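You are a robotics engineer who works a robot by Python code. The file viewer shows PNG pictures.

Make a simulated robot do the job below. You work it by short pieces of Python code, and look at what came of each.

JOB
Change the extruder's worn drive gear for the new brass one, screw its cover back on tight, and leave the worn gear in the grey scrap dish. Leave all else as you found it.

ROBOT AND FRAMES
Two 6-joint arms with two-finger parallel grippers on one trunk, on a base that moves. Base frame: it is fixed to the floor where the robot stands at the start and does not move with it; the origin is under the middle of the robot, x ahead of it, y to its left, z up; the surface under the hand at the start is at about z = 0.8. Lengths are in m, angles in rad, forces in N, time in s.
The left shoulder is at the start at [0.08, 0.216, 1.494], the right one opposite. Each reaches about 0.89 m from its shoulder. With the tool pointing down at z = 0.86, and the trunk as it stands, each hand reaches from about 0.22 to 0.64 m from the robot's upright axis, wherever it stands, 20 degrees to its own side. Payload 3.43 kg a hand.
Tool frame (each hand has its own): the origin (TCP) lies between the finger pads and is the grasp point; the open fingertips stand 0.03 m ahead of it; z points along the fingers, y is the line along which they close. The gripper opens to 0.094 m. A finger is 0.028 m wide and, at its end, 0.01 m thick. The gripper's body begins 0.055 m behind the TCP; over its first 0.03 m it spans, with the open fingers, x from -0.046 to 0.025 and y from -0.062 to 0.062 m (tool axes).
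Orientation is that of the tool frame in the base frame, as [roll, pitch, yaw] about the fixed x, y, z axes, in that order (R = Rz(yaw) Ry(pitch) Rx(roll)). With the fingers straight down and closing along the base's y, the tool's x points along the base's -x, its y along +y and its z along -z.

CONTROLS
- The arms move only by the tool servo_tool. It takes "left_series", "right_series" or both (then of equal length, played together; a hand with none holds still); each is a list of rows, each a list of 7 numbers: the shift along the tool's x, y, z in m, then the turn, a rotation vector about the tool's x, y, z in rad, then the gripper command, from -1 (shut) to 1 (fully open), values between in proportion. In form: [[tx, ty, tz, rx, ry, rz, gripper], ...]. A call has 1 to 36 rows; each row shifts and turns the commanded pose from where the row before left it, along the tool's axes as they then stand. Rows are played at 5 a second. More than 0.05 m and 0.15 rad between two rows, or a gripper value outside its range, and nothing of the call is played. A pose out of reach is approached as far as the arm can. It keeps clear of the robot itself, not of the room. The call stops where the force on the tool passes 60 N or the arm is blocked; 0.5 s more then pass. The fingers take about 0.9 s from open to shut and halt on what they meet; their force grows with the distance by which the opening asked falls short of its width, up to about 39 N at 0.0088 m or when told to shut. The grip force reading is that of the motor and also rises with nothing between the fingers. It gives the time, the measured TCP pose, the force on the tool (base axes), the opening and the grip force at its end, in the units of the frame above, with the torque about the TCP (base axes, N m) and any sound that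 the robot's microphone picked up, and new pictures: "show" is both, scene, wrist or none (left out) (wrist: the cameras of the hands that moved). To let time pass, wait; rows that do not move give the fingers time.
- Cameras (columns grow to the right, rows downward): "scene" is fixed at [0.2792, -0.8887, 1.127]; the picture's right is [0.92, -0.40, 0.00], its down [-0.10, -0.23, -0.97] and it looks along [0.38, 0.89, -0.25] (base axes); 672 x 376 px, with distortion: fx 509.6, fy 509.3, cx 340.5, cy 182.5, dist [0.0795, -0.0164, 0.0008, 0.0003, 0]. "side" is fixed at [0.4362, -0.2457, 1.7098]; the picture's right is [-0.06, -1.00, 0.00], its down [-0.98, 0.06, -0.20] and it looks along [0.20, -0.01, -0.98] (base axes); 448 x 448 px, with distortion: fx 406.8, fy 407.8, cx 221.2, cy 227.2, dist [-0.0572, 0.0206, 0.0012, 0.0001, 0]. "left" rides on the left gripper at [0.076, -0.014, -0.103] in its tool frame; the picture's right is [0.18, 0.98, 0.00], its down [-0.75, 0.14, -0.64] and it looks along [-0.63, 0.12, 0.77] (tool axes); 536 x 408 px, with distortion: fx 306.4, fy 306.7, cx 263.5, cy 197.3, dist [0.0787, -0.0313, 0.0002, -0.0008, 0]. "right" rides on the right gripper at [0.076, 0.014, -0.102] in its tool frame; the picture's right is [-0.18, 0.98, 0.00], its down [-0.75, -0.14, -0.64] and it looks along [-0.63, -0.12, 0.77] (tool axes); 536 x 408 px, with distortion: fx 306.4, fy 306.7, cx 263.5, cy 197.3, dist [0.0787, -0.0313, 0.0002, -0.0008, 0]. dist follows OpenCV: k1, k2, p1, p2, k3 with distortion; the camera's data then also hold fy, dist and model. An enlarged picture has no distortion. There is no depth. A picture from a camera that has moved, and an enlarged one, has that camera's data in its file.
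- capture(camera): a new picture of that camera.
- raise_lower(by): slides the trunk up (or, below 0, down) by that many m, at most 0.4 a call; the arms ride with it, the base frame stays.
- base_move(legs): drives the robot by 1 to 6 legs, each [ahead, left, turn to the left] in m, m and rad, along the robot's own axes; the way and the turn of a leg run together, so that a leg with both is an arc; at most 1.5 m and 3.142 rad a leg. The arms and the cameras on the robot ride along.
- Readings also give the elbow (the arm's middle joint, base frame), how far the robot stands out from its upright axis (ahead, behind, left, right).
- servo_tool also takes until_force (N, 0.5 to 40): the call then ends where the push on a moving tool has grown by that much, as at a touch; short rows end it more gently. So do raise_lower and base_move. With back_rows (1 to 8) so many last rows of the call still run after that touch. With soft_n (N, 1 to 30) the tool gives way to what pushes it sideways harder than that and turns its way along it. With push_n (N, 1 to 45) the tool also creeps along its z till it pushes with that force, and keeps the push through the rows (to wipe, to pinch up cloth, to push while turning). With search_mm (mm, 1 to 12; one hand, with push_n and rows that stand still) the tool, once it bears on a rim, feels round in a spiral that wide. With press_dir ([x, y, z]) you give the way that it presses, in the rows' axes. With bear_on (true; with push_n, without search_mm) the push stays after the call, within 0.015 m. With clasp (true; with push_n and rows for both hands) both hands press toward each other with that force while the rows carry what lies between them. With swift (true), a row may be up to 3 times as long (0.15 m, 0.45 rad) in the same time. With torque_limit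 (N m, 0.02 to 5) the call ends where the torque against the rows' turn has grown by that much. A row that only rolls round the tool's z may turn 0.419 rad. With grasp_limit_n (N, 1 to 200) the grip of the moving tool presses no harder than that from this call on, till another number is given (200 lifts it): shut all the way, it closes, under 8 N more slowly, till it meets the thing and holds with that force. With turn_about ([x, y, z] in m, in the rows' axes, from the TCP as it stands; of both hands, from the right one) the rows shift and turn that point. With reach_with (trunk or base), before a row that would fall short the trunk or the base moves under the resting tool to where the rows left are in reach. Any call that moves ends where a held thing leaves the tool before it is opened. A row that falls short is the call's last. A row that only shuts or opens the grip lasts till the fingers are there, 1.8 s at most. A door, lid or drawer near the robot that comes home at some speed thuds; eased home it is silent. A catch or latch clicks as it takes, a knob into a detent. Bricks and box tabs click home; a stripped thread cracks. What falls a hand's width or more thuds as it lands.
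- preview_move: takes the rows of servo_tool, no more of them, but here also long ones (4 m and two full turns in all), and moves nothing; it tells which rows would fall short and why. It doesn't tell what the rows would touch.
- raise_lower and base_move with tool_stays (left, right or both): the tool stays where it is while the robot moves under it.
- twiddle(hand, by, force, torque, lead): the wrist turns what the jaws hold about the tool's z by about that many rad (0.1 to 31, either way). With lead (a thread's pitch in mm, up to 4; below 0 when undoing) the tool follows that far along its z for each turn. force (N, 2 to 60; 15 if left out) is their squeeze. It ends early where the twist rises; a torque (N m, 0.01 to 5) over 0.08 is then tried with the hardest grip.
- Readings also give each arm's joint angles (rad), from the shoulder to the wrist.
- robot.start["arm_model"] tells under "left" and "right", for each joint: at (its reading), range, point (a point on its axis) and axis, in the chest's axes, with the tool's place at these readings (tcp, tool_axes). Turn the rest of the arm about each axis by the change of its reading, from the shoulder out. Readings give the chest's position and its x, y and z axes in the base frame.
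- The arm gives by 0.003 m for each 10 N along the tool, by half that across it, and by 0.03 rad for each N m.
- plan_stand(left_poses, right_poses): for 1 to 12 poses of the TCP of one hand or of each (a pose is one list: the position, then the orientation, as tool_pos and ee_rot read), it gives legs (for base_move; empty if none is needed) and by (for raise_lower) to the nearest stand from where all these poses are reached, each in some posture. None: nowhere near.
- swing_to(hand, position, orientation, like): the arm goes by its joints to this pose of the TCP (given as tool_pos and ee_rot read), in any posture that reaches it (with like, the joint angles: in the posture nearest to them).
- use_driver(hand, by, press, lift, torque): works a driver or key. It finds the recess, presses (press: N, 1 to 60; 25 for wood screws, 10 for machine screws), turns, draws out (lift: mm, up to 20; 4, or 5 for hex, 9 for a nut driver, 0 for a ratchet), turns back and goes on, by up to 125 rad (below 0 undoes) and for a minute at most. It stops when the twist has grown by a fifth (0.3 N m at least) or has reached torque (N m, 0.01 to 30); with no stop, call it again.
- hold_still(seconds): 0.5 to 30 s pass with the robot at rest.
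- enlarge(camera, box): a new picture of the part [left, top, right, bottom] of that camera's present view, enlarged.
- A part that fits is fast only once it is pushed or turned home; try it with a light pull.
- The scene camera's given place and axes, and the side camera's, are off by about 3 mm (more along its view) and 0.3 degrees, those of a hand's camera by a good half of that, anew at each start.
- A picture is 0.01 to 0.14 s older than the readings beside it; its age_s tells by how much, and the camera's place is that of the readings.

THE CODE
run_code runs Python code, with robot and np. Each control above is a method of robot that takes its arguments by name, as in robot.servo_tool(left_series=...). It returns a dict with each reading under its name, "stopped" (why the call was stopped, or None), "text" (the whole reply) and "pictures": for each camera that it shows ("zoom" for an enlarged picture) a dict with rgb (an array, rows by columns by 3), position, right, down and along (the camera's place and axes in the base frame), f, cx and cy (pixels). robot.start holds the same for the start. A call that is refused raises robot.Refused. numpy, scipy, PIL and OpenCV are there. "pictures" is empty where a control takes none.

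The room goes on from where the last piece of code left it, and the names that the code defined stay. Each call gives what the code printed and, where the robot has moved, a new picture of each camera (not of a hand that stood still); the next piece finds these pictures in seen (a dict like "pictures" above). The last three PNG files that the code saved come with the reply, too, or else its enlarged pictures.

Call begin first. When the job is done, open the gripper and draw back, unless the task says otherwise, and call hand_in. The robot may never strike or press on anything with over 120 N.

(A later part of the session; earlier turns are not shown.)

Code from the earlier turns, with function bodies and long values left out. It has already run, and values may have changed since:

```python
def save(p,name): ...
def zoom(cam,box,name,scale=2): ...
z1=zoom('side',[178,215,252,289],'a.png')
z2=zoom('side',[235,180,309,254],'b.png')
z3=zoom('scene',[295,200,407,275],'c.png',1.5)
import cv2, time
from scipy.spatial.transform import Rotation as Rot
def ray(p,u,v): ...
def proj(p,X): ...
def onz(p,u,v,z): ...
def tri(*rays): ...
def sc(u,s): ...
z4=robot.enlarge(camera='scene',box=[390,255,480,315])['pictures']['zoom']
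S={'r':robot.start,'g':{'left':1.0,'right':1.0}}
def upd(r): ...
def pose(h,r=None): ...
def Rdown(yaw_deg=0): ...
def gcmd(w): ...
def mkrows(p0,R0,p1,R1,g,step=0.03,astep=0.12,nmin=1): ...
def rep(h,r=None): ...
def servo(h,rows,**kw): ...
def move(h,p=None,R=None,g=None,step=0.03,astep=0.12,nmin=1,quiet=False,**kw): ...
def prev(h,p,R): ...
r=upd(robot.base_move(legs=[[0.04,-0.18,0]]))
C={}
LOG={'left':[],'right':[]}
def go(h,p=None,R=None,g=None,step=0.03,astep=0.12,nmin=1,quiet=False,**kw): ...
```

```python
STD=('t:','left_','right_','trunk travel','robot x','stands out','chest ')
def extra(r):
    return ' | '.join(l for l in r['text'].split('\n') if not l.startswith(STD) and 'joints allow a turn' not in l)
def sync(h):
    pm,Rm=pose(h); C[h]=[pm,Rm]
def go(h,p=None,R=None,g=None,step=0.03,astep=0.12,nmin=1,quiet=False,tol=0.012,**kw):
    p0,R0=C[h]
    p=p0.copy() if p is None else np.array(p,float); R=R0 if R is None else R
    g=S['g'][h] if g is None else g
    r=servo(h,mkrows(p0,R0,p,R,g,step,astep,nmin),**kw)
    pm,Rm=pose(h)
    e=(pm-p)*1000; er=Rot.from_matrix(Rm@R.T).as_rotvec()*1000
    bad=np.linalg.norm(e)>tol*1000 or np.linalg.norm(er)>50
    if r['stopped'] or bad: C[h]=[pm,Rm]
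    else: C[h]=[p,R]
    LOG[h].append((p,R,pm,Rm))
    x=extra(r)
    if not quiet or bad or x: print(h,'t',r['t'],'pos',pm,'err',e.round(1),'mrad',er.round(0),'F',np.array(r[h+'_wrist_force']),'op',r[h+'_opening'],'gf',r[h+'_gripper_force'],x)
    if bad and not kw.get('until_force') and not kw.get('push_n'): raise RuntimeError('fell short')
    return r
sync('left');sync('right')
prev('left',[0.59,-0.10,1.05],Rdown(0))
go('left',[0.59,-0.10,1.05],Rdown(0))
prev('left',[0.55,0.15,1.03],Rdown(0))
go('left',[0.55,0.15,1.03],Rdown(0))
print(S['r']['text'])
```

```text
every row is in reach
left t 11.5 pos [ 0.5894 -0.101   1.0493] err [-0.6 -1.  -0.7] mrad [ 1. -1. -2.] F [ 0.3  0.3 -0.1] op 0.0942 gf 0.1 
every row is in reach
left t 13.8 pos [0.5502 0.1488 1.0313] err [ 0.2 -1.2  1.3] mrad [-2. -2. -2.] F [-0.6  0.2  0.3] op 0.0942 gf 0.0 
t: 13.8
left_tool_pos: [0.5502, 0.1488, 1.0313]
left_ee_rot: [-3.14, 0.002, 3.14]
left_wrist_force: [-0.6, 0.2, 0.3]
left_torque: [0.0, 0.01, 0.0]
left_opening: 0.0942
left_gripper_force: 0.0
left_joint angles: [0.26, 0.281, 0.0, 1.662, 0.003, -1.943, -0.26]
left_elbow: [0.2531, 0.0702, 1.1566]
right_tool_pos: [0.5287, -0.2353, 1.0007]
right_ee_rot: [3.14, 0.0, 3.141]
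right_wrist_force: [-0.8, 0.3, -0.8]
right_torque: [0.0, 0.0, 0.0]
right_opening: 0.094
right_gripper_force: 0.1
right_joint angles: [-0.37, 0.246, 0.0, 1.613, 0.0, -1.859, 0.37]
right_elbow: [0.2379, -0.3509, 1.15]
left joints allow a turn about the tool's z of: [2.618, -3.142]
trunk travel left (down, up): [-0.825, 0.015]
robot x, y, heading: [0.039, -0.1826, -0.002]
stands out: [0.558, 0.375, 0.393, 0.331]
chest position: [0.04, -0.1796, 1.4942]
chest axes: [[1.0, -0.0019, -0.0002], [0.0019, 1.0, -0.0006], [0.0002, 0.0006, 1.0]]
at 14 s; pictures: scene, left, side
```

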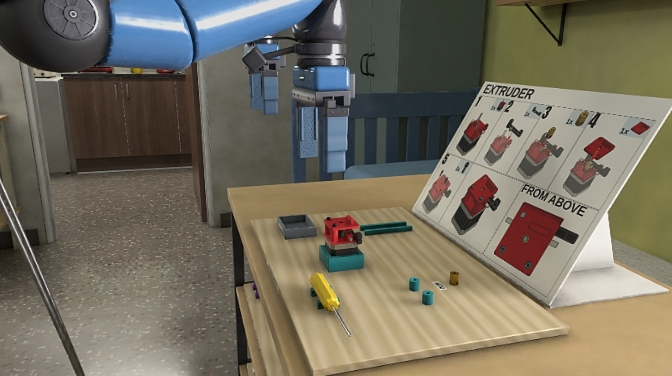

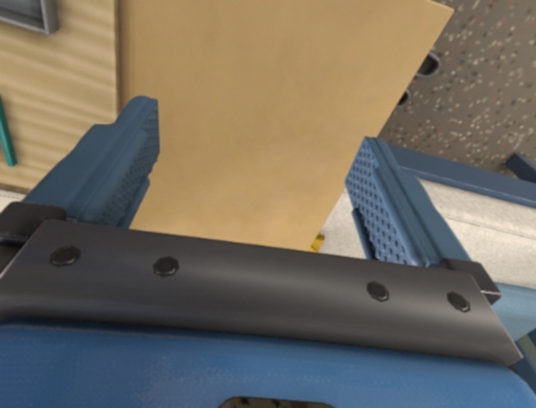

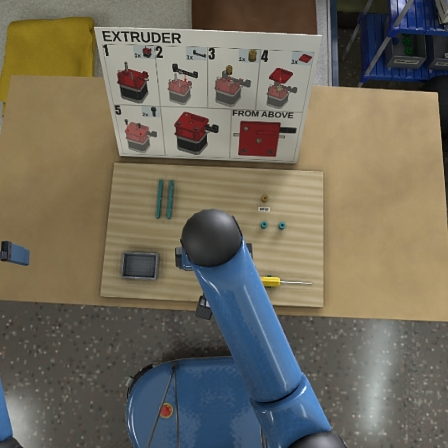

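```python
V={}
def look(cam,X,w=90,name=None,scale=1.5,key=None):
    p=robot.capture(camera=cam); upd(p); p=p['pictures'][cam]
    H,W=np.shape(p['rgb'])[:2]
    u,v=proj(p,X); hh=w*H/W
    l=int(np.clip(round(u-w/2),0,W-w)); t=int(np.clip(round(v-hh/2),0,H-hh))
    z=zoom(cam,[l,t,l+int(w),t+int(round(hh))],name or 'tmp.jpg',scale)
    z=dict(z); z['scale']=scale; z['pose']={h:pose(h) for h in ['left','right']}; z['cmd']={h:[C[h][0].copy(),C[h][1].copy()] for h in C}
    if key: V[key]=z
    return z
def zr(z,u,v):
    if isinstance(z,str): z=V[z]
    return ray(z,sc(u,z['scale']),sc(v,z['scale']))
def zp(z,X):
    if isinstance(z,str): z=V[z]
    return (proj(z,X)+0.5)*z['scale']-0.5
def zz(z,u,v,zh):
    o,d=zr(z,u,v); return o+d*(zh-o[2])/d[2]
E=np.array([0.559,-0.236,0.883])
go('right',[0.555,-0.236,0.945],Rdown(0)); look('right',E,160,'a.png',1.7,'e0')
go('right',[0.555,-0.236,0.945],Rdown(90)); look('right',E,160,'b.png',1.7,'e90')
go('right',[0.555,-0.236,0.945],Rdown(-90)); look('right',E,160,'c.png',1.7,'e-90')
```

```text
right t 14.9 pos [ 0.5552 -0.2383  0.9454] err [ 0.2 -2.3  0.4] mrad [ 2.  2. -1.] F [-0.6  0.5 -0.4] op 0.094 gf 0.1 
right t 18.0 pos [ 0.5572 -0.2376  0.9452] err [ 2.2 -1.6  0.2] mrad [-1.  4.  4.] F [0.3 0.1 0.7] op 0.094 gf 0.0 
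right t 23.9 pos [ 0.5547 -0.2377  0.9448] err [-0.3 -1.7 -0.2] mrad [-2. -4. -3.] F [-0.7  0.6 -0.2] op 0.094 gf 0.0
at 24 s; pictures: scene, right, side, a.png, b.png, c.png
```

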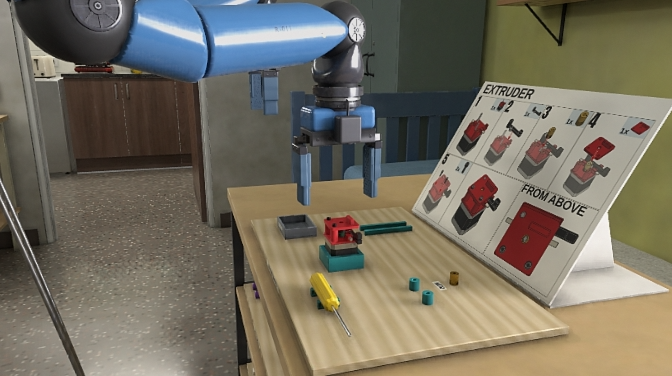

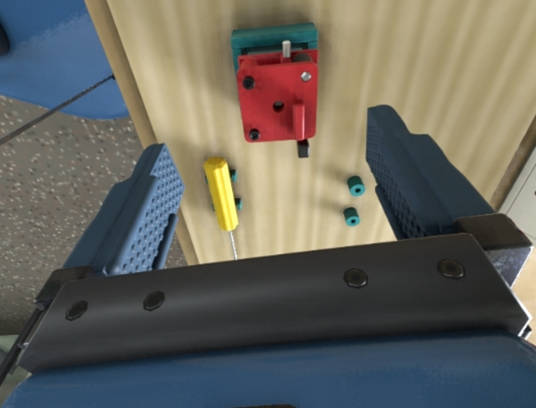

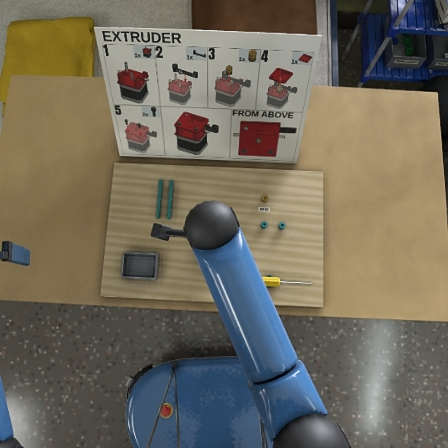

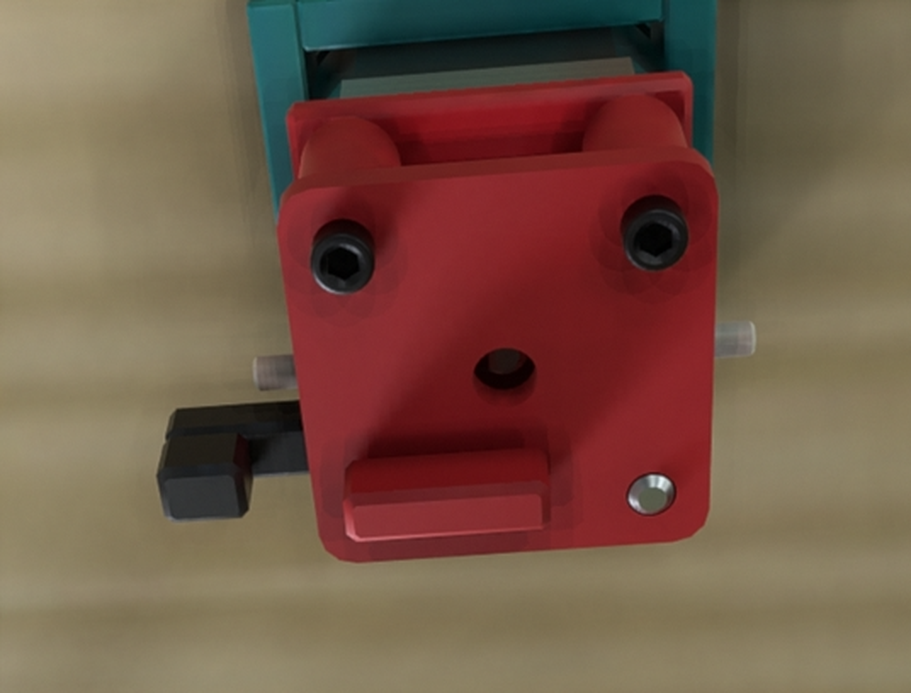

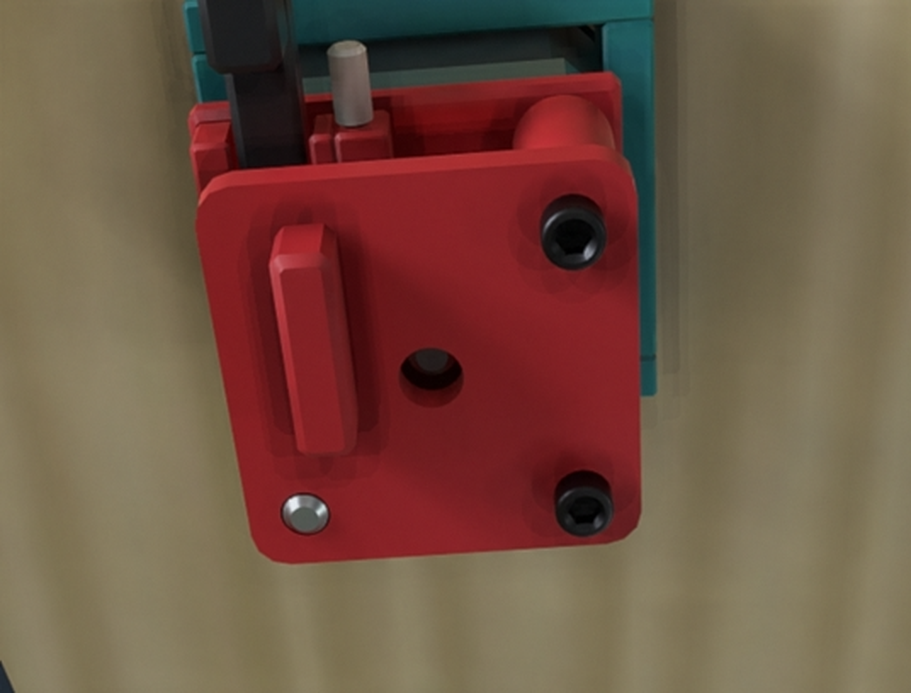

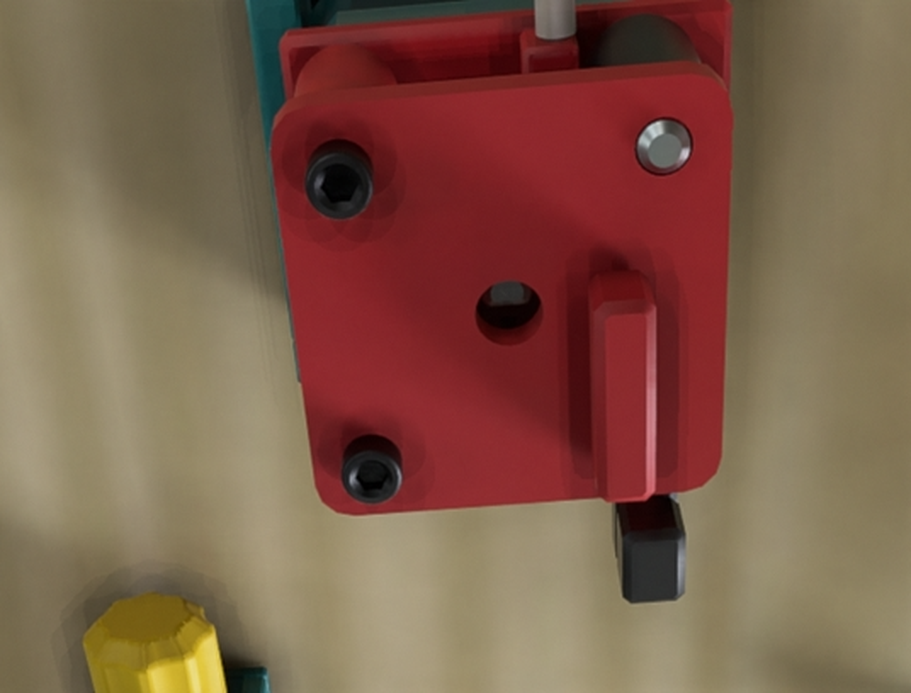

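```python
obs={'sR':{'e0':(342,264),'e90':(574,239),'e-90':(372,476)},
'sL':{'e0':(656,240),'e90':(584,511),'e-90':(339,186)},
'hole':{'e0':(504,369),'e90':(432,377),'e-90':(509,313)},
'pin':{'e0':(651,495),'e90':(305,514),'e-90':(664,146)}}
P={}
for n,o in obs.items():
    X,res=tri(*[zr(k,*uv) for k,uv in o.items()]); P[n]=X
    print(n,X,np.array(res)*1000,[zz(k,*uv,X[2])[:2] for k,uv in o.items()])
print(np.linalg.norm(P['sR']-P['sL']),np.linalg.norm((P['pin']-P['sL'])[:2]))
for k in V:
    z=V[k];p,R=z['pose']['right'];print(k,R.T@(z['position']-p),R.T@z['along'],R.T@z['right'])
print('head dia',np.linalg.norm(zz('e0',310,264,P['sR'][2])-zz('e0',375,264,P['sR'][2])))
go('right',[0.52,-0.33,0.945],Rdown(0))
go('right',[0.50,-0.35,0.92],Rdown(0)); look('right',[0.50,-0.37,0.835],300,'a.png',1.7,'d0')
go('right',[0.50,-0.35,0.92],Rdown(90)); look('right',[0.50,-0.35,0.835],260,'b.png',1.7,'d90')
```

```text
sR [ 0.5468 -0.2459  0.8873] [1.0861 1.491  1.549 ] [array([ 0.5469, -0.2448]), array([ 0.5453, -0.2463]), array([ 0.5481, -0.2468])]
sL [ 0.55   -0.2162  0.8874] [1.2607 1.3642 1.5806] [array([ 0.55 , -0.215]), array([ 0.5487, -0.2167]), array([ 0.5512, -0.2172])]
hole [ 0.563  -0.2326  0.8835] [1.2345 1.1768 1.8224] [array([ 0.5626, -0.2315]), array([ 0.5618, -0.2329]), array([ 0.5644, -0.2339])]
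pin [ 0.5797 -0.2194  0.8842] [1.1418 1.3446 1.4901] [array([ 0.5798, -0.2183]), array([ 0.5784, -0.22  ]), array([ 0.5809, -0.2204])]
0.029836111993137276 0.029916301880940514
e0 [ 0.0765  0.0145 -0.1019] [-0.6306 -0.1199  0.7669] [-0.1852  0.9827  0.0014]
e90 [ 0.0763  0.0148 -0.1028] [-0.6307 -0.1183  0.7669] [-0.1859  0.9826 -0.0014]
e-90 [ 0.0761  0.0148 -0.1028] [-0.6319 -0.1191  0.7658] [-0.1837  0.9829  0.0012]
head dia 0.006237184784432453
right t 27.2 pos [ 0.5213 -0.3321  0.9465] err [ 1.3 -2.1  1.5] mrad [-1. -1. -4.] F [-1.  -0.3  0.4] op 0.094 gf 0.2 
right t 28.1 pos [ 0.5004 -0.3531  0.9191] err [ 0.4 -3.1 -0.9] mrad [-1. -1. -5.] F [-0.2  0.   1. ] op 0.094 gf 0.1 
right t 31.2 pos [ 0.5007 -0.3506  0.9203] err [ 0.7 -0.6  0.3] mrad [ 0.  5. -0.] F [ 0.6  0.4 -0.6] op 0.094 gf 0.1
at 31 s; pictures: scene, right, side, a.png, b.png
```

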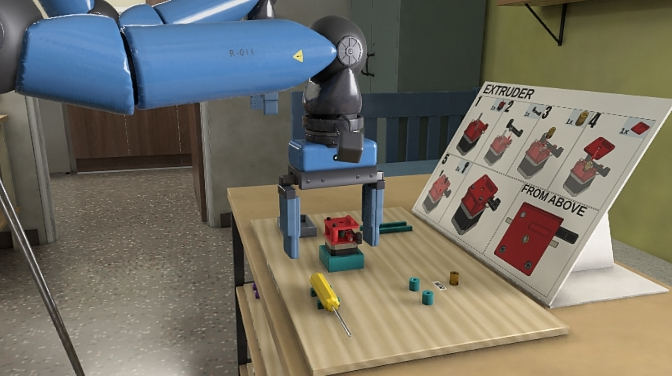

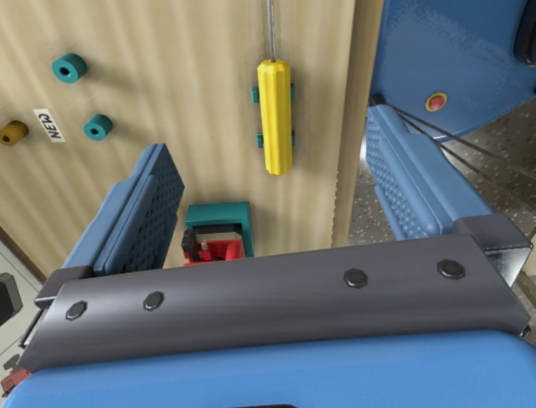

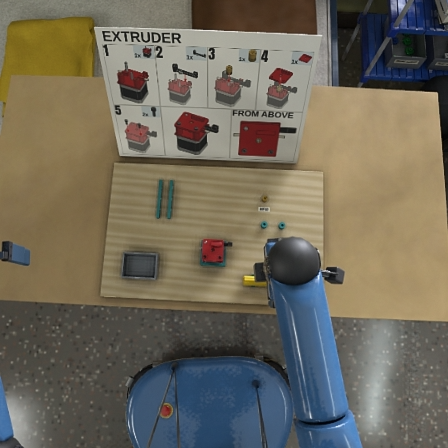

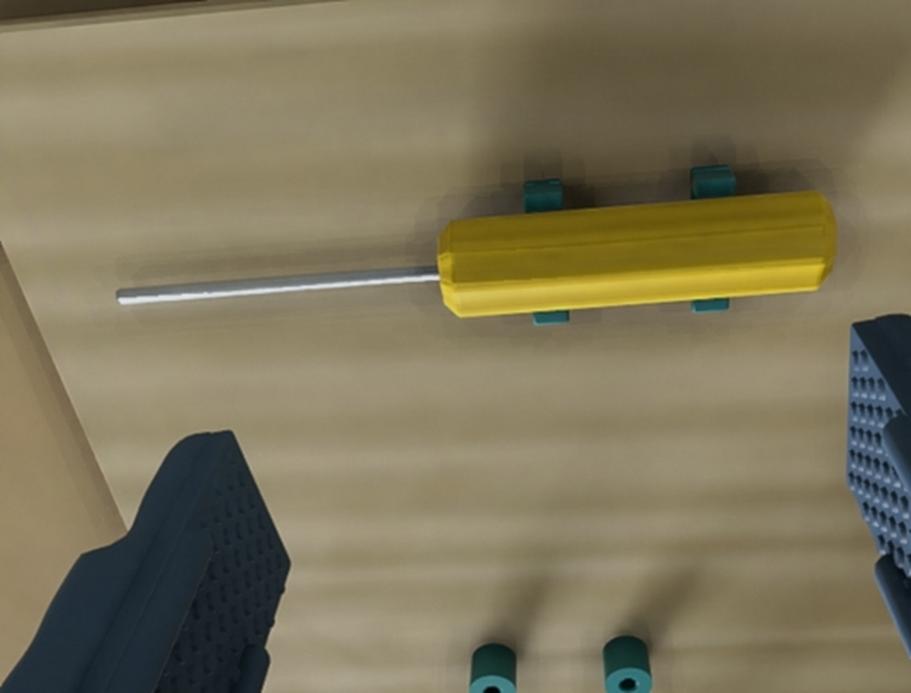

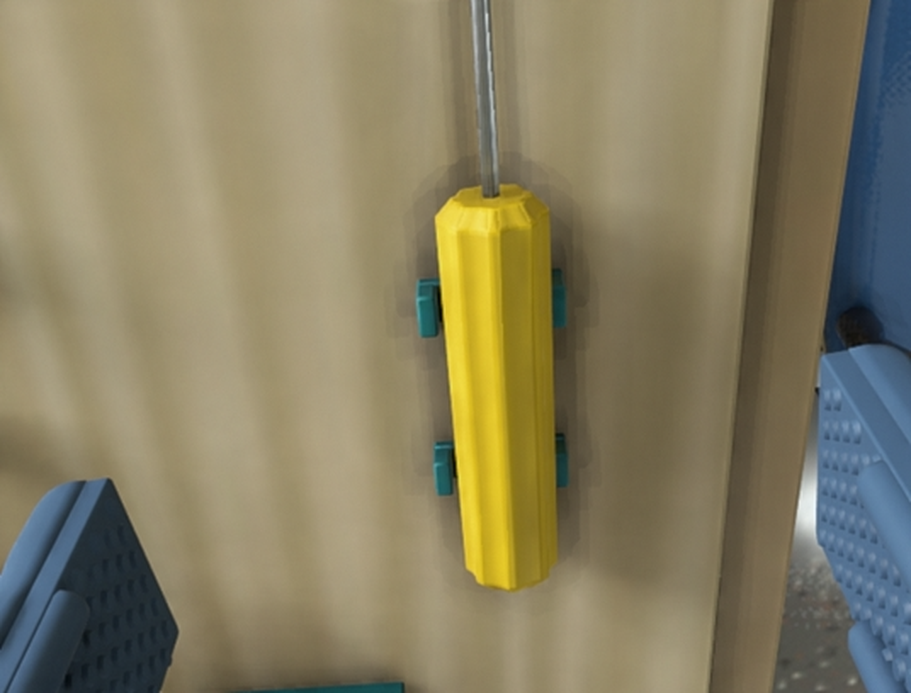

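```python
D={}
for n,a,b in [('front',(440,274),(490,196)),('postA_far',(551,317),(427,312)),('postB_far',(711,305),(443,473)),('postA_near',(544,197),(559,303)),('postB_near',(714,184),(561,465))]:
    X,res=tri(zr('d0',*a),zr('d90',*b));D[n]=X;print(n,X,np.array(res)*1000)
zc=D['front'][2]-0.0005
print('tip',zz('d0',118,297,zc),'front',zz('d0',440,274,zc),'rear',zz('d0',834,240,zc))
print('d90 axis',zz('d90',481,0,zc),zz('d90',493,230,zc),zz('d90',509,555,zc))
print('width',zz('d90',437,230,zc),zz('d90',551,230,zc))
zoom('scene',[290,262,370,342],'a.png',1.5)
go('right',g=gcmd(0.04),nmin=5)
look('right',pose('right')[0],200,'b.png',1.7,'f40')
go('right',g=-1,nmin=6)
look('right',pose('right')[0],200,'c.png',1.7,'f0')
```

```text
front [ 0.4911 -0.3716  0.8335] [1.5053 1.5053]
postA_far [ 0.5062 -0.3519  0.8279] [1.8843 1.8843]
postB_far [ 0.5098 -0.3183  0.8277] [2.0164 2.0164]
postA_near [ 0.4821 -0.3489  0.8271] [1.701 1.701]
postB_near [ 0.4858 -0.3158  0.8274] [1.6555 1.6555]
tip [ 0.4849 -0.4368  0.833 ] front [ 0.4926 -0.3709  0.833 ] rear [ 0.5005 -0.293   0.833 ]
d90 axis [ 0.4866 -0.4003  0.833 ] [ 0.4903 -0.3669  0.833 ] [ 0.4979 -0.3013  0.833 ]
width [ 0.4996 -0.3687  0.833 ] [ 0.4807 -0.3651  0.833 ]
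right t 32.9 pos [ 0.5009 -0.3506  0.9203] err [ 0.9 -0.6  0.3] mrad [ 0.  5. -0.] F [0.9 1.2 0. ] op 0.0405 gf 0.0 
right t 34.9 pos [ 0.5011 -0.3519  0.9203] err [ 1.1 -1.9  0.3] mrad [ 0.  5. -0.] F [-0.3 -0.1  0. ] op 0.0003 gf 28.2
at 35 s; pictures: scene, right, side, a.png, b.png, c.png
```

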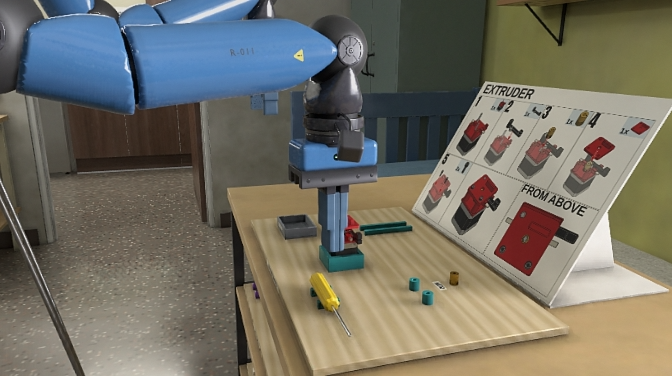

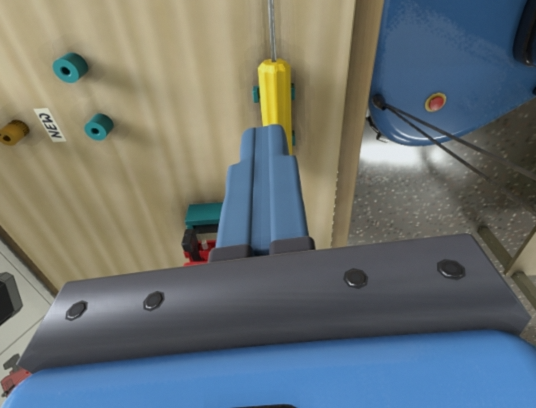

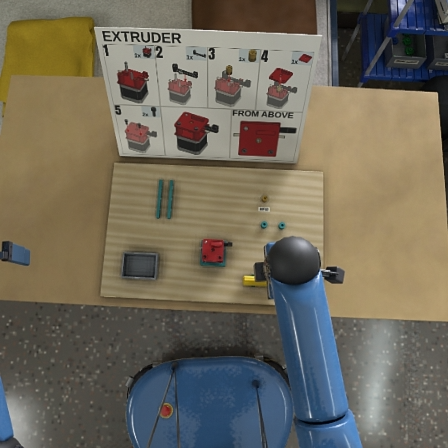

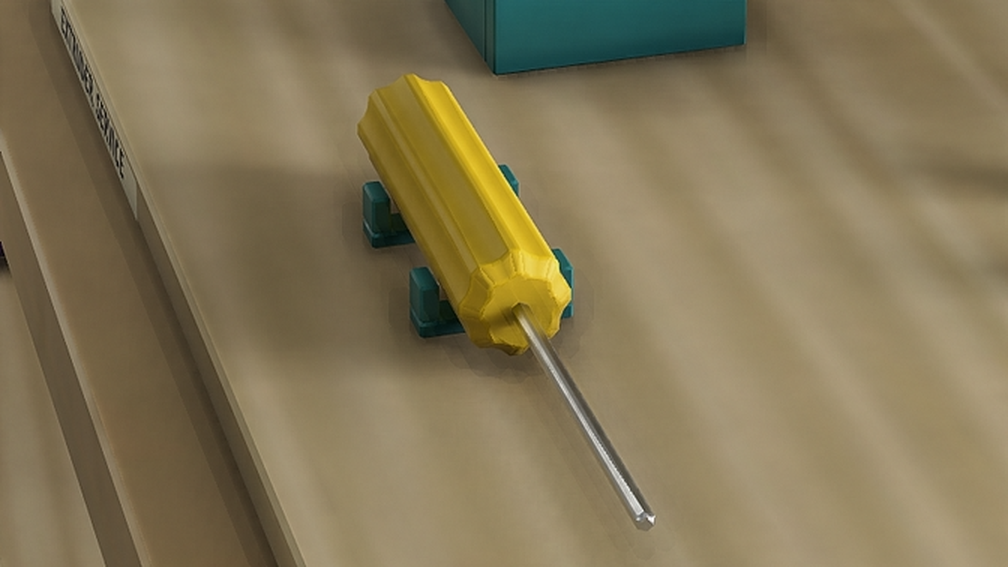

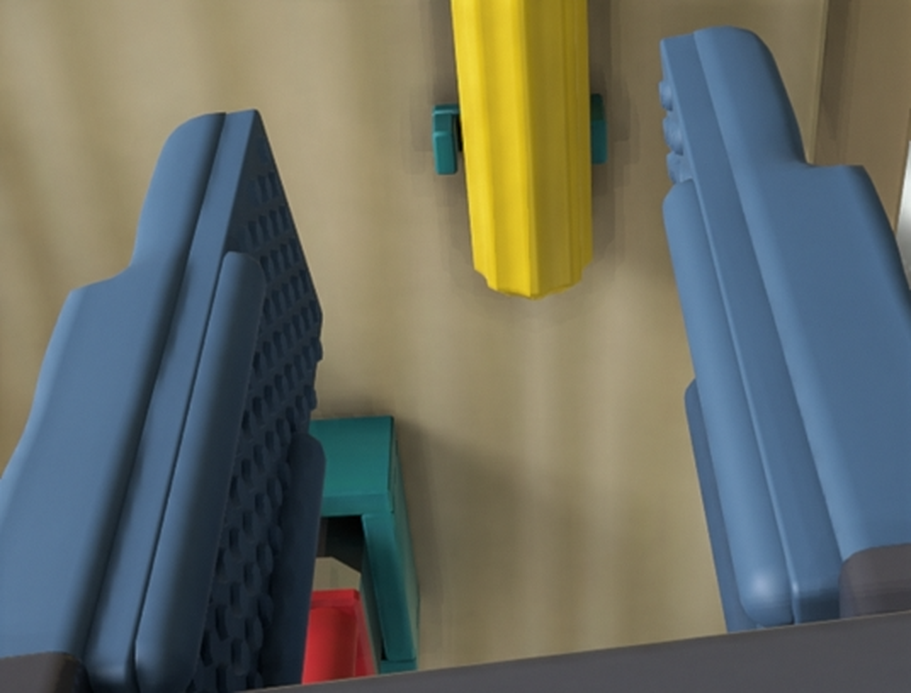

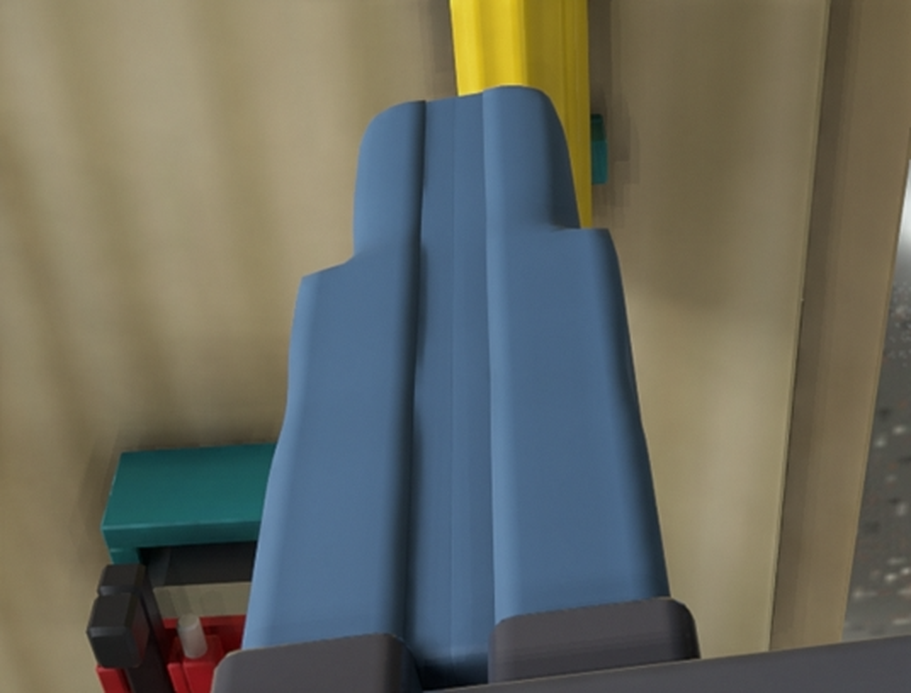

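```python
CT={}
for h in ['left','right']:
    L=[]
    for i in range(6):
        r=robot.capture(camera=h); p=r['pictures'][h]
        if h+'_tool_pos' not in r: print('no readings in capture',r.keys()); break
        t,R=pose(h,r); L.append(np.r_[R.T@(p['position']-t),R.T@p['right'],R.T@p['down'],R.T@p['along'],t])
    if L: print(np.array(L))
for k in V:
    z=V[k];p,R=z['pose']['right'];print(k,z['position'],R.T@(z['position']-p),R.T@z['along'],R.T@z['right'])
```

```text
no readings in capture dict_keys(['stopped', 'text', 'taken', 'pictures'])
no readings in capture dict_keys(['stopped', 'text', 'taken', 'pictures'])
e0 [ 0.4789 -0.2239  1.0475] [ 0.0765  0.0145 -0.1019] [-0.6306 -0.1199  0.7669] [-0.1852  0.9827  0.0014]
e90 [ 0.5431 -0.3139  1.0481] [ 0.0763  0.0148 -0.1028] [-0.6307 -0.1183  0.7669] [-0.1859  0.9826 -0.0014]
e-90 [ 0.5693 -0.1614  1.0475] [ 0.0761  0.0148 -0.1028] [-0.6319 -0.1191  0.7658] [-0.1837  0.9829  0.0012]
d0 [ 0.4247 -0.339   1.0211] [ 0.0757  0.0137 -0.1021] [-0.6306 -0.1155  0.7674] [-0.1817  0.9833 -0.0013]
d90 [ 0.4856 -0.4281  1.0218] [ 0.0775  0.0156 -0.1014] [-0.631  -0.1197  0.7665] [-0.1847  0.9828  0.0013]
f40 [ 0.486  -0.4281  1.0218] [ 0.0775  0.0154 -0.1014] [-0.6309 -0.1187  0.7668] [-0.1842  0.9829  0.0006]
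f0 [ 0.487  -0.4275  1.023 ] [ 0.0756  0.0146 -0.1026] [-0.6316 -0.1178  0.7664] [-0.1846  0.9829 -0.0012]
at 35 s; pictures: none, as the robot has not moved
```

```python
def ortho(right,along):
    a=np.array(along,float);a/=np.linalg.norm(a);r=np.array(right,float);r-=a*(r@a);r/=np.linalg.norm(r)
    return np.c_[r,np.cross(a,r),a]
CT={'right':[np.array([0.0764,0.0147,-0.1022]),ortho([-0.1842,0.9829,0.0002],[-0.631,-0.1186,0.7667])],
    'left':[np.array([0.0764,-0.0147,-0.1022]),ortho([0.1842,0.9829,-0.0002],[-0.631,0.1186,0.7667])]}
def tr(z,u,v,h='right'):
    if isinstance(z,str): z=V[z]
    u=sc(u,z['scale']);v=sc(v,z['scale'])
    d=CT[h][1]@np.array([(u-z['cx'])/z['f'],(v-z['cy'])/z['f'],1.]); return CT[h][0].copy(),d/np.linalg.norm(d)
def tz(z,u,v,val,ax=2,h='right'):
    o,d=tr(z,u,v,h); return o+d*(val-o[ax])/d[ax]
def tp(z,X,h='right'):
    if isinstance(z,str): z=V[z]
    c=CT[h][1].T@(np.array(X,float)-CT[h][0]); return (np.array([c[0]/c[2]*z['f']+z['cx'],c[1]/c[2]*z['f']+z['cy']])+0.5)*z['scale']-0.5
for k,uv in [('f40',(257,110)),('f40',(322,330)),('f40',(661,41)),('f0',(455,96)),('d0',(232,431)),('d0',(290,564)),('d0',(851,323)),('d0',(848,484))]:
    print(k,uv,tz(k,*uv,0.03)*1000)
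print(tz('f0',452,640,0.014,0)*1000)
go('right',g=gcmd(0.04),nmin=5)
go('right',[0.50,-0.35,0.92],Rdown(0))
zoom('scene',[315,180,400,270],'a.png',1.5)
```

```text
f40 (257, 110) [ 10.2319 -19.5959  30.    ]
f40 (322, 330) [-19.0238 -20.0424  30.    ]
f40 (661, 41) [10.2092 22.674  30.    ]
f0 (455, 96) [10.5127  1.5595 30.    ]
d0 (232, 431) [ 10.1789 -46.4556  30.    ]
d0 (290, 564) [-16.9864 -46.6769  30.    ]
d0 (851, 323) [10.4915 49.5756 30.    ]
d0 (848, 484) [-18.0024  49.841   30.    ]
[ 14.       2.3705 -46.486 ]
right t 36.7 pos [ 0.5012 -0.3519  0.92  ] err [ 1.2 -1.9  0. ] mrad [ 0.  5. -0.] F [ 0.  -0.4 -0.7] op 0.04 gf 0.0 
right t 40.0 pos [ 0.5016 -0.3517  0.9205] err [ 1.6 -1.7  0.5] mrad [ 1. -1. -2.] F [ 0.4  0.2 -0.1] op 0.04 gf 0.0
at 40 s; pictures: scene, right, side, a.png
```

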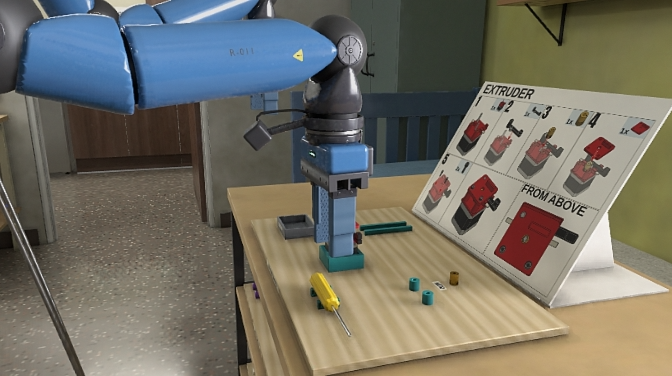

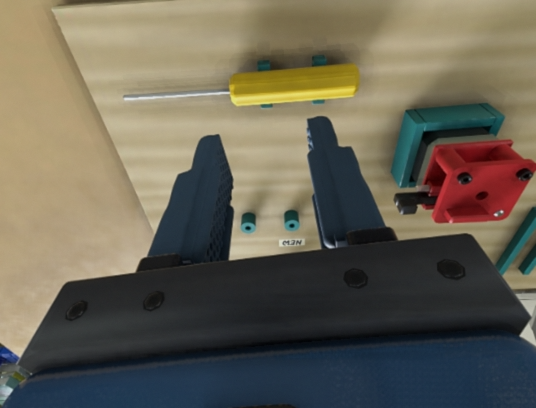

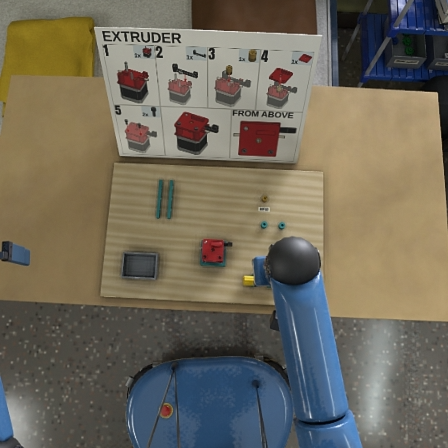

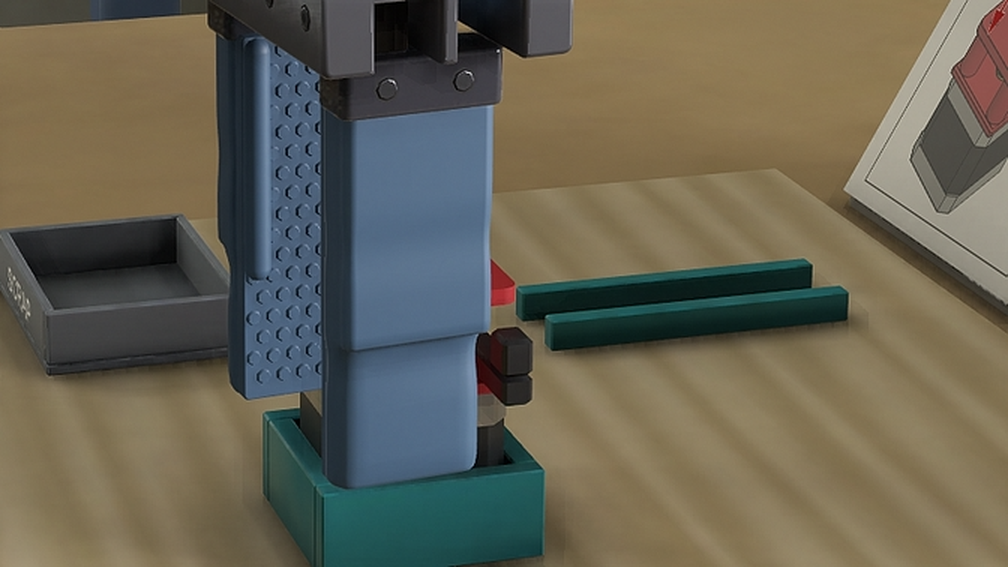

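```python
import datetime; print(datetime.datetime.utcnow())
from scipy import ndimage as ndi
from scipy.optimize import least_squares
def findpin(z,X):
    im=np.asarray(z['rgb']).astype(float)
    red=(im[...,0]>1.7*im[...,1])&(im[...,0]>1.6*im[...,2])&(im[...,0]>45)
    holes=ndi.binary_fill_holes(red)&~red
    lab,n=ndi.label(ndi.binary_opening(holes,iterations=2))
    u0,v0=proj(z,X);best=None
    for i in range(1,n+1):
        m=ndi.binary_fill_holes(lab==i)
        if m.sum()<200: continue
        vv,uu=np.nonzero(m)
        if im[m][:,1].mean()<50: continue
        d=np.hypot(uu.mean()-u0,vv.mean()-v0)
        if best is None or d<best[0]: best=(d,uu.mean(),vv.mean(),m.sum())
    return best
def calview(h,p,R,X,store):
    go(h,p,R,quiet=True)
    z=look(h,X,90,None,1)
    b=findpin(z,X)
    if b is None or b[0]>120: print('miss',p,b);return
    pm,Rm=pose(h)
    Rc=np.c_[z['right'],z['down'],z['along']]
    Rt2=Rc@CT0[h][1].T; pt2=z['position']-Rt2@CT0[h][0]
    Ra=Rot.from_matrix([Rm,Rt2]).mean().as_matrix()
    store.append(((pm+pt2)/2,Ra,(b[1]-z['cx'])/z['f'],(b[2]-z['cy'])/z['f']))
CT0={h:[CT[h][0].copy(),CT[h][1].copy()] for h in CT}
calR=[]
X=P['pin']
go('right',[0.50,-0.35,0.96],g=1,quiet=True)
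for yaw in [-90,-45,0,45,90,135]:
    for (dx,dy,zh) in [(0.0,0,0.94),(0.02,0.015,0.94),(0.01,-0.01,1.01)]:
        R=Rdown(yaw); p=np.array([X[0],X[1],zh])+R@np.array([dx,dy,0])
        try: calview('right',p,R,X,calR)
        except RuntimeError as e: print(e)
def fitcal(h,store):
    def res(q):
        cp=CT0[h][0]+q[:3]; cR=CT0[h][1]@Rot.from_rotvec(q[3:6]).as_matrix(); out=[]
        for p,R,x,y in store:
            c=cR.T@(R.T@(q[6:9]-p)-cp); out+= [(c[0]-x*c[2])/0.0004,(c[1]-y*c[2])/0.0004]
        return np.r_[out,q[:3]/0.002,q[3:6]/0.003]
    s=least_squares(res,np.r_[np.zeros(6),X],x_scale=0.001)
    cov=np.linalg.inv(s.jac.T@s.jac)
    print(len(store),'q',s.x*1000,'sd',np.sqrt(np.diag(cov))*1000,'rms',np.sqrt(np.mean(s.fun[:-6]**2))*0.4)
    return s.x
qR=fitcal('right',calR)
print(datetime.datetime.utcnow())
```

```text
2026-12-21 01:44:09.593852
18 q [   1.4164   -1.2646   -0.0533    3.0425   -1.7126   -0.4783  580.3682 -218.9349  880.1468] sd [0.7519 0.5132 1.9977 2.3288 2.4534 2.4748 0.1021 0.1051 2.1865] rms 0.35706642024175844
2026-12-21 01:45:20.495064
at 66 s; pictures: scene, right, side, 114_zoom.png, 117_zoom.png, 120_zoom.png
```

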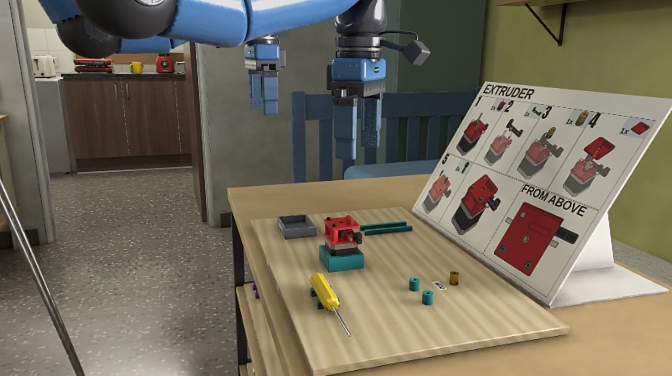

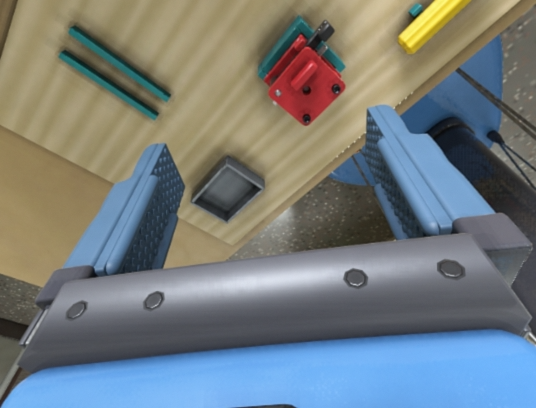

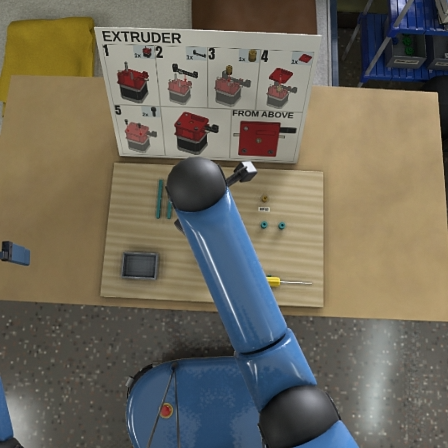

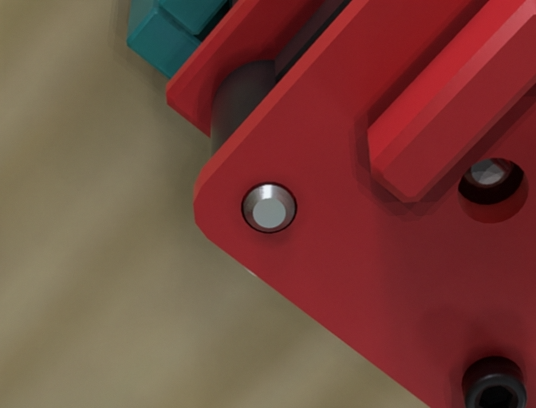

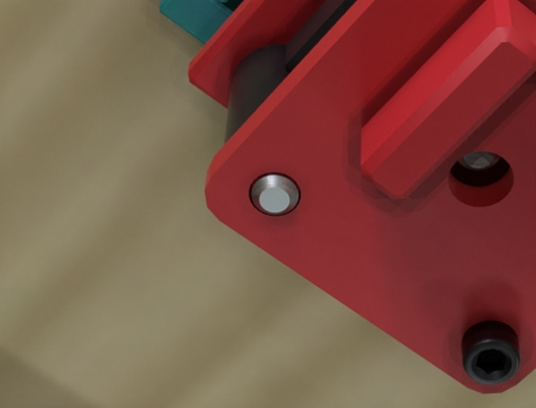

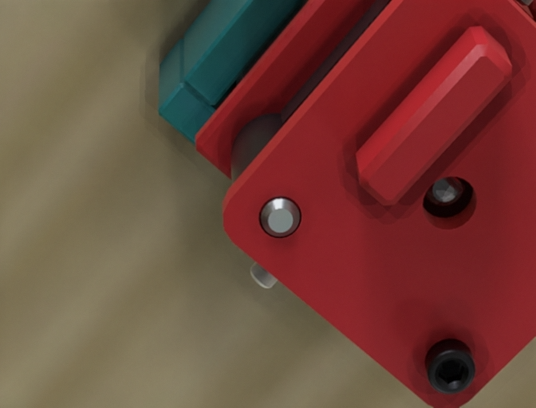

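```python
def applycal(h,q): CT[h]=[CT0[h][0]+q[:3],CT0[h][1]@Rot.from_rotvec(q[3:6]).as_matrix()]
applycal('right',qR)
def zpose(z,h):
    pm,Rm=z['pose'][h]
    Rc=np.c_[z['right'],z['down'],z['along']]
    Rt2=Rc@CT0[h][1].T; pt2=z['position']-Rt2@CT0[h][0]
    return (pm+pt2)/2,Rot.from_matrix([Rm,Rt2]).mean().as_matrix()
def wr(z,u,v,h='right'):
    if isinstance(z,str): z=V[z]
    o,d=tr(z,u,v,h); p,R=zpose(z,h); return p+R@o,R@d
def wz(z,u,v,zh,h='right'):
    o,d=wr(z,u,v,h); return o+d*(zh-o[2])/d[2]
def wp(z,X,h='right'):
    if isinstance(z,str): z=V[z]
    p,R=zpose(z,h); return tp(z,R.T@(np.array(X)-p),h)
for k,uv in [('f40',(257,110)),('f40',(661,41)),('f0',(455,96)),('d0',(232,431)),('d0',(290,564)),('d0',(851,323)),('d0',(848,484))]:
    print(k,uv,tz(k,*uv,0.03)*1000)
for n,o in obs.items():
    X,res=tri(*[wr(k,*uv) for k,uv in o.items()]); P[n]=X
    print(n,X,np.array(res)*1000)
print(np.linalg.norm(P['sR']-P['sL']),np.linalg.norm((P['pin']-P['sL'])[:2]))
for n,a,b in [('front',(440,274),(490,196)),('postA_far',(551,317),(427,312)),('postB_far',(711,305),(443,473)),('postA_near',(544,197),(559,303)),('postB_near',(714,184),(561,465))]:
    X,res=tri(wr('d0',*a),wr('d90',*b));D[n]=X;print(n,X,np.array(res)*1000)
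go('right',[0.555,-0.36,0.95],Rdown(83.5),g=gcmd(0.01))
go('right',[0.555,-0.36,0.86])
go('right',[0.555,-0.36,0.835],step=0.001,until_force=3)
go('right',C['right'][0]+[0,0,0.03])
```

```text
f40 (257, 110) [ 12.1722 -21.012   30.    ]
f40 (661, 41) [12.1404 21.2144 30.    ]
f0 (455, 96) [12.4476  0.1251 30.    ]
d0 (232, 431) [ 12.1253 -47.8586  30.    ]
d0 (290, 564) [-14.9567 -48.0582  30.    ]
d0 (851, 323) [12.4159 48.0742 30.    ]
d0 (848, 484) [-15.9688  48.2935  30.    ]
sR [ 0.5466 -0.2466  0.8832] [0.1077 0.3791 0.4759]
sL [ 0.5499 -0.2163  0.8833] [0.2356 0.5214 0.528 ]
hole [ 0.5632 -0.2331  0.8793] [0.3732 0.6374 0.3747]
pin [ 0.5803 -0.2196  0.8799] [0.2071 0.5119 0.5661]
0.03052258147409691 0.03060194708933856
front [ 0.4917 -0.3728  0.8289] [0.1153 0.1153]
postA_far [ 0.5072 -0.3526  0.8231] [0.301 0.301]
postB_far [ 0.5111 -0.3182  0.8226] [0.507 0.507]
postA_near [ 0.4826 -0.3495  0.8222] [0.1099 0.1099]
postB_near [ 0.4865 -0.3156  0.8222] [0.1246 0.1246]
right t 67.8 pos [ 0.554  -0.3623  0.9487] err [-1.  -2.3 -1.3] mrad [ 4.  4. -4.] F [-0.7  0.5  0.4] op 0.0104 gf 0.1 
right t 68.9 pos [ 0.5562 -0.3603  0.8588] err [ 1.2 -0.3 -1.2] mrad [-1.  1. -3.] F [0.3 0.6 0.4] op 0.0104 gf 0.2 
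STOPPED stopped in row 20 (right hand): the force on the tool changed by as much as was asked; the commanded pose now lies on the row's line, as far along as the tool got
right t 73.4 pos [ 0.5553 -0.3613  0.8426] err [ 0.3 -1.3  7.6] mrad [-1. -0. -3.] F [0.  0.  1.2] op 0.0105 gf 0.7 stopped in row 20 (right hand): the force on the tool changed by as much as was asked; the commanded pose now lies on the row's line, as far along as the tool got
right t 75.0 pos [ 0.5553 -0.3618  0.8728] err [ 0.  -0.5  0.2] mrad [0. 0. 0.] F [ 0.4  0.4 -0.6] op 0.0104 gf 0.0
at 75 s; pictures: scene, right, side
```

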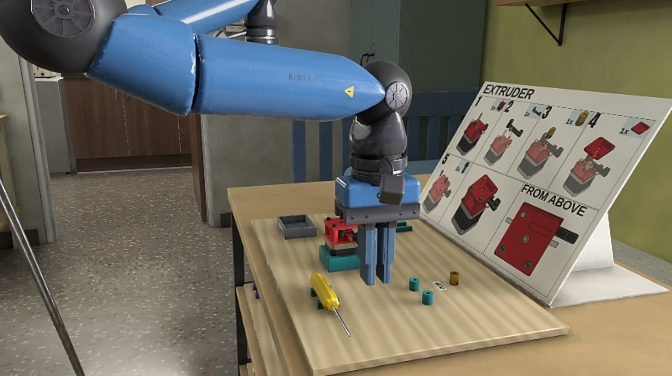

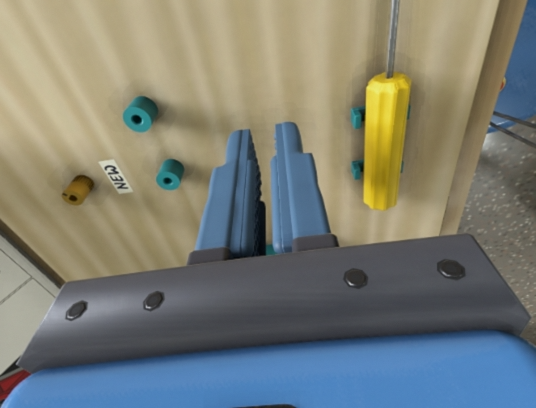

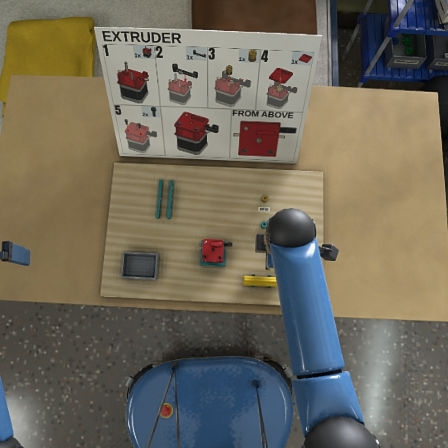

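```python
def go(h,p=None,R=None,g=None,step=0.03,astep=0.12,nmin=1,quiet=False,tol=0.012,**kw):
    p0,R0=C[h]
    p=p0.copy() if p is None else np.array(p,float); R=R0 if R is None else R
    g=S['g'][h] if g is None else g
    r=servo(h,mkrows(p0,R0,p,R,g,step,astep,nmin),**kw)
    pm,Rm=pose(h)
    e=(pm-p)*1000; er=Rot.from_matrix(Rm@R.T).as_rotvec()*1000
    bad=np.linalg.norm(e)>tol*1000 or np.linalg.norm(er)>50
    if r['stopped'] and "row's line" in r['stopped'] and np.allclose(R,R0) and np.linalg.norm(p-p0)>0:
        d=(p-p0)/np.linalg.norm(p-p0); C[h]=[p0+d*((pm-p0)@d),R]
    elif r['stopped'] or bad: C[h]=[pm,Rm]
    else: C[h]=[p,R]
    LOG[h].append((p,R,pm,Rm))
    x=extra(r)
    if not quiet or bad or x: print(h,'t',r['t'],'pos',pm,'err',e.round(1),'mrad',er.round(0),'F',np.array(r[h+'_wrist_force']),'op',r[h+'_opening'],'gf',r[h+'_gripper_force'],x)
    if bad and not kw.get('until_force') and not kw.get('push_n'): raise RuntimeError('fell short')
    return r
def servo(h,rows,**kw):
    for i in range(0,len(rows),36):
        r=upd(robot.servo_tool(**{h+'_series':rows[i:i+36]},**kw))
        S['g'][h]=rows[min(i+36,len(rows))-1][6]
        if r['stopped']: break
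    return r
C['right']=[np.array([0.555,-0.36,0.8726]),Rdown(83.5)]
def fit2(h,store,extra_res):
    def res(q):
        applycal(h,q); cp,cR=CT[h]; out=[]
        for p,R,x,y in store:
            c=cR.T@(R.T@(q[6:9]-p)-cp); out+= [(c[0]-x*c[2])/0.0004,(c[1]-y*c[2])/0.0004]
        return np.r_[out,q[:3]/0.002,q[3:6]/0.003,extra_res(q)]
    s=least_squares(res,np.r_[np.zeros(6),P['pin']],x_scale=0.001); applycal(h,s.x)
    print('q',s.x*1000,'extra',extra_res(s.x)); return s.x
def exR(q):
    a=tz('d0',232,431,0.03);b=tz('d0',290,564,0.03);c=tz('d0',851,323,0.03);d=tz('d0',848,484,0.03);e=tz('f0',455,96,0.03)
    return np.array([(a[0]+b[0]+c[0]+d[0])/4/0.0005,e[1]/0.0001,(a[1]+c[1])/2/0.0002,(q[8]-0.8776)/0.0007])
qR=fit2('right',calR,exR)
for n,o in obs.items():
    X,res=tri(*[wr(k,*uv) for k,uv in o.items()]); P[n]=X
    print(n,X,np.array(res)*1000)
print(np.linalg.norm(P['sR']-P['sL']),np.linalg.norm((P['pin']-P['sL'])[:2]))
for n,a,b in [('front',(440,274),(490,196)),('postA_far',(551,317),(427,312)),('postB_far',(711,305),(443,473)),('postA_near',(544,197),(559,303)),('postB_near',(714,184),(561,465))]:
    X,res=tri(wr('d0',*a),wr('d90',*b));D[n]=X;print(n,X,np.array(res)*1000)
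zc=0.826
D['tip']=wz('d0',118,297,zc);D['f']=wz('d0',440,274,zc);D['rear']=wz('d0',834,240,zc);print(D['tip'],D['f'],D['rear'])
ax=D['rear']-D['tip'];print(np.linalg.norm(ax),np.degrees(np.arctan2(ax[0],ax[1])));ax/=np.linalg.norm(ax)
G=D['front']+ax*0.001
go('right',[G[0],G[1],0.88],Rdown(83.5),g=gcmd(0.04))
go('right',[G[0],G[1],0.872])
look('right',[G[0],G[1],0.83],200,'a.png',1.7,'dg')
zoom('scene',[290,262,370,342],'b.png',1.5)
```

```text
q [   1.5175   -1.9182    1.9999    3.3042    1.09     -0.4914  580.3686 -218.974   877.9881] extra [-0.5865  0.7689  0.4852  0.5544]
sR [ 0.5466 -0.2467  0.881 ] [0.1562 0.5359 0.6363]
sL [ 0.5499 -0.2163  0.8811] [0.1371 0.6575 0.6812]
hole [ 0.5632 -0.2331  0.8771] [0.3576 0.7915 0.483 ]
pin [ 0.5803 -0.2196  0.8778] [0.1556 0.6351 0.7153]
0.03053576588377031 0.03061708082724592
front [ 0.4918 -0.3729  0.8268] [0.1911 0.1911]
postA_far [ 0.5073 -0.3526  0.821 ] [0.2438 0.2438]
postB_far [ 0.5111 -0.3182  0.8205] [0.4689 0.4689]
postA_near [ 0.4826 -0.3495  0.8201] [0.0465 0.0465]
postB_near [ 0.4865 -0.3156  0.8201] [0.0734 0.0734]
[ 0.4841 -0.4407  0.826 ] [ 0.4919 -0.3731  0.826 ] [ 0.5    -0.2932  0.826 ]
0.14831191584664974 6.175098806976248
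right t 76.1 pos [ 0.4931 -0.3733  0.8806] err [ 1.2 -1.4  0.6] mrad [-1. -0. -3.] F [ 0.7 -0.6 -0.1] op 0.0404 gf 0.1 
right t 76.7 pos [ 0.4929 -0.374   0.8729] err [ 1.  -2.1  0.9] mrad [-1.  1. -3.] F [-0.2  0.3 -0.1] op 0.0404 gf 0.2
at 77 s; pictures: scene, right, side, a.png, b.png
```

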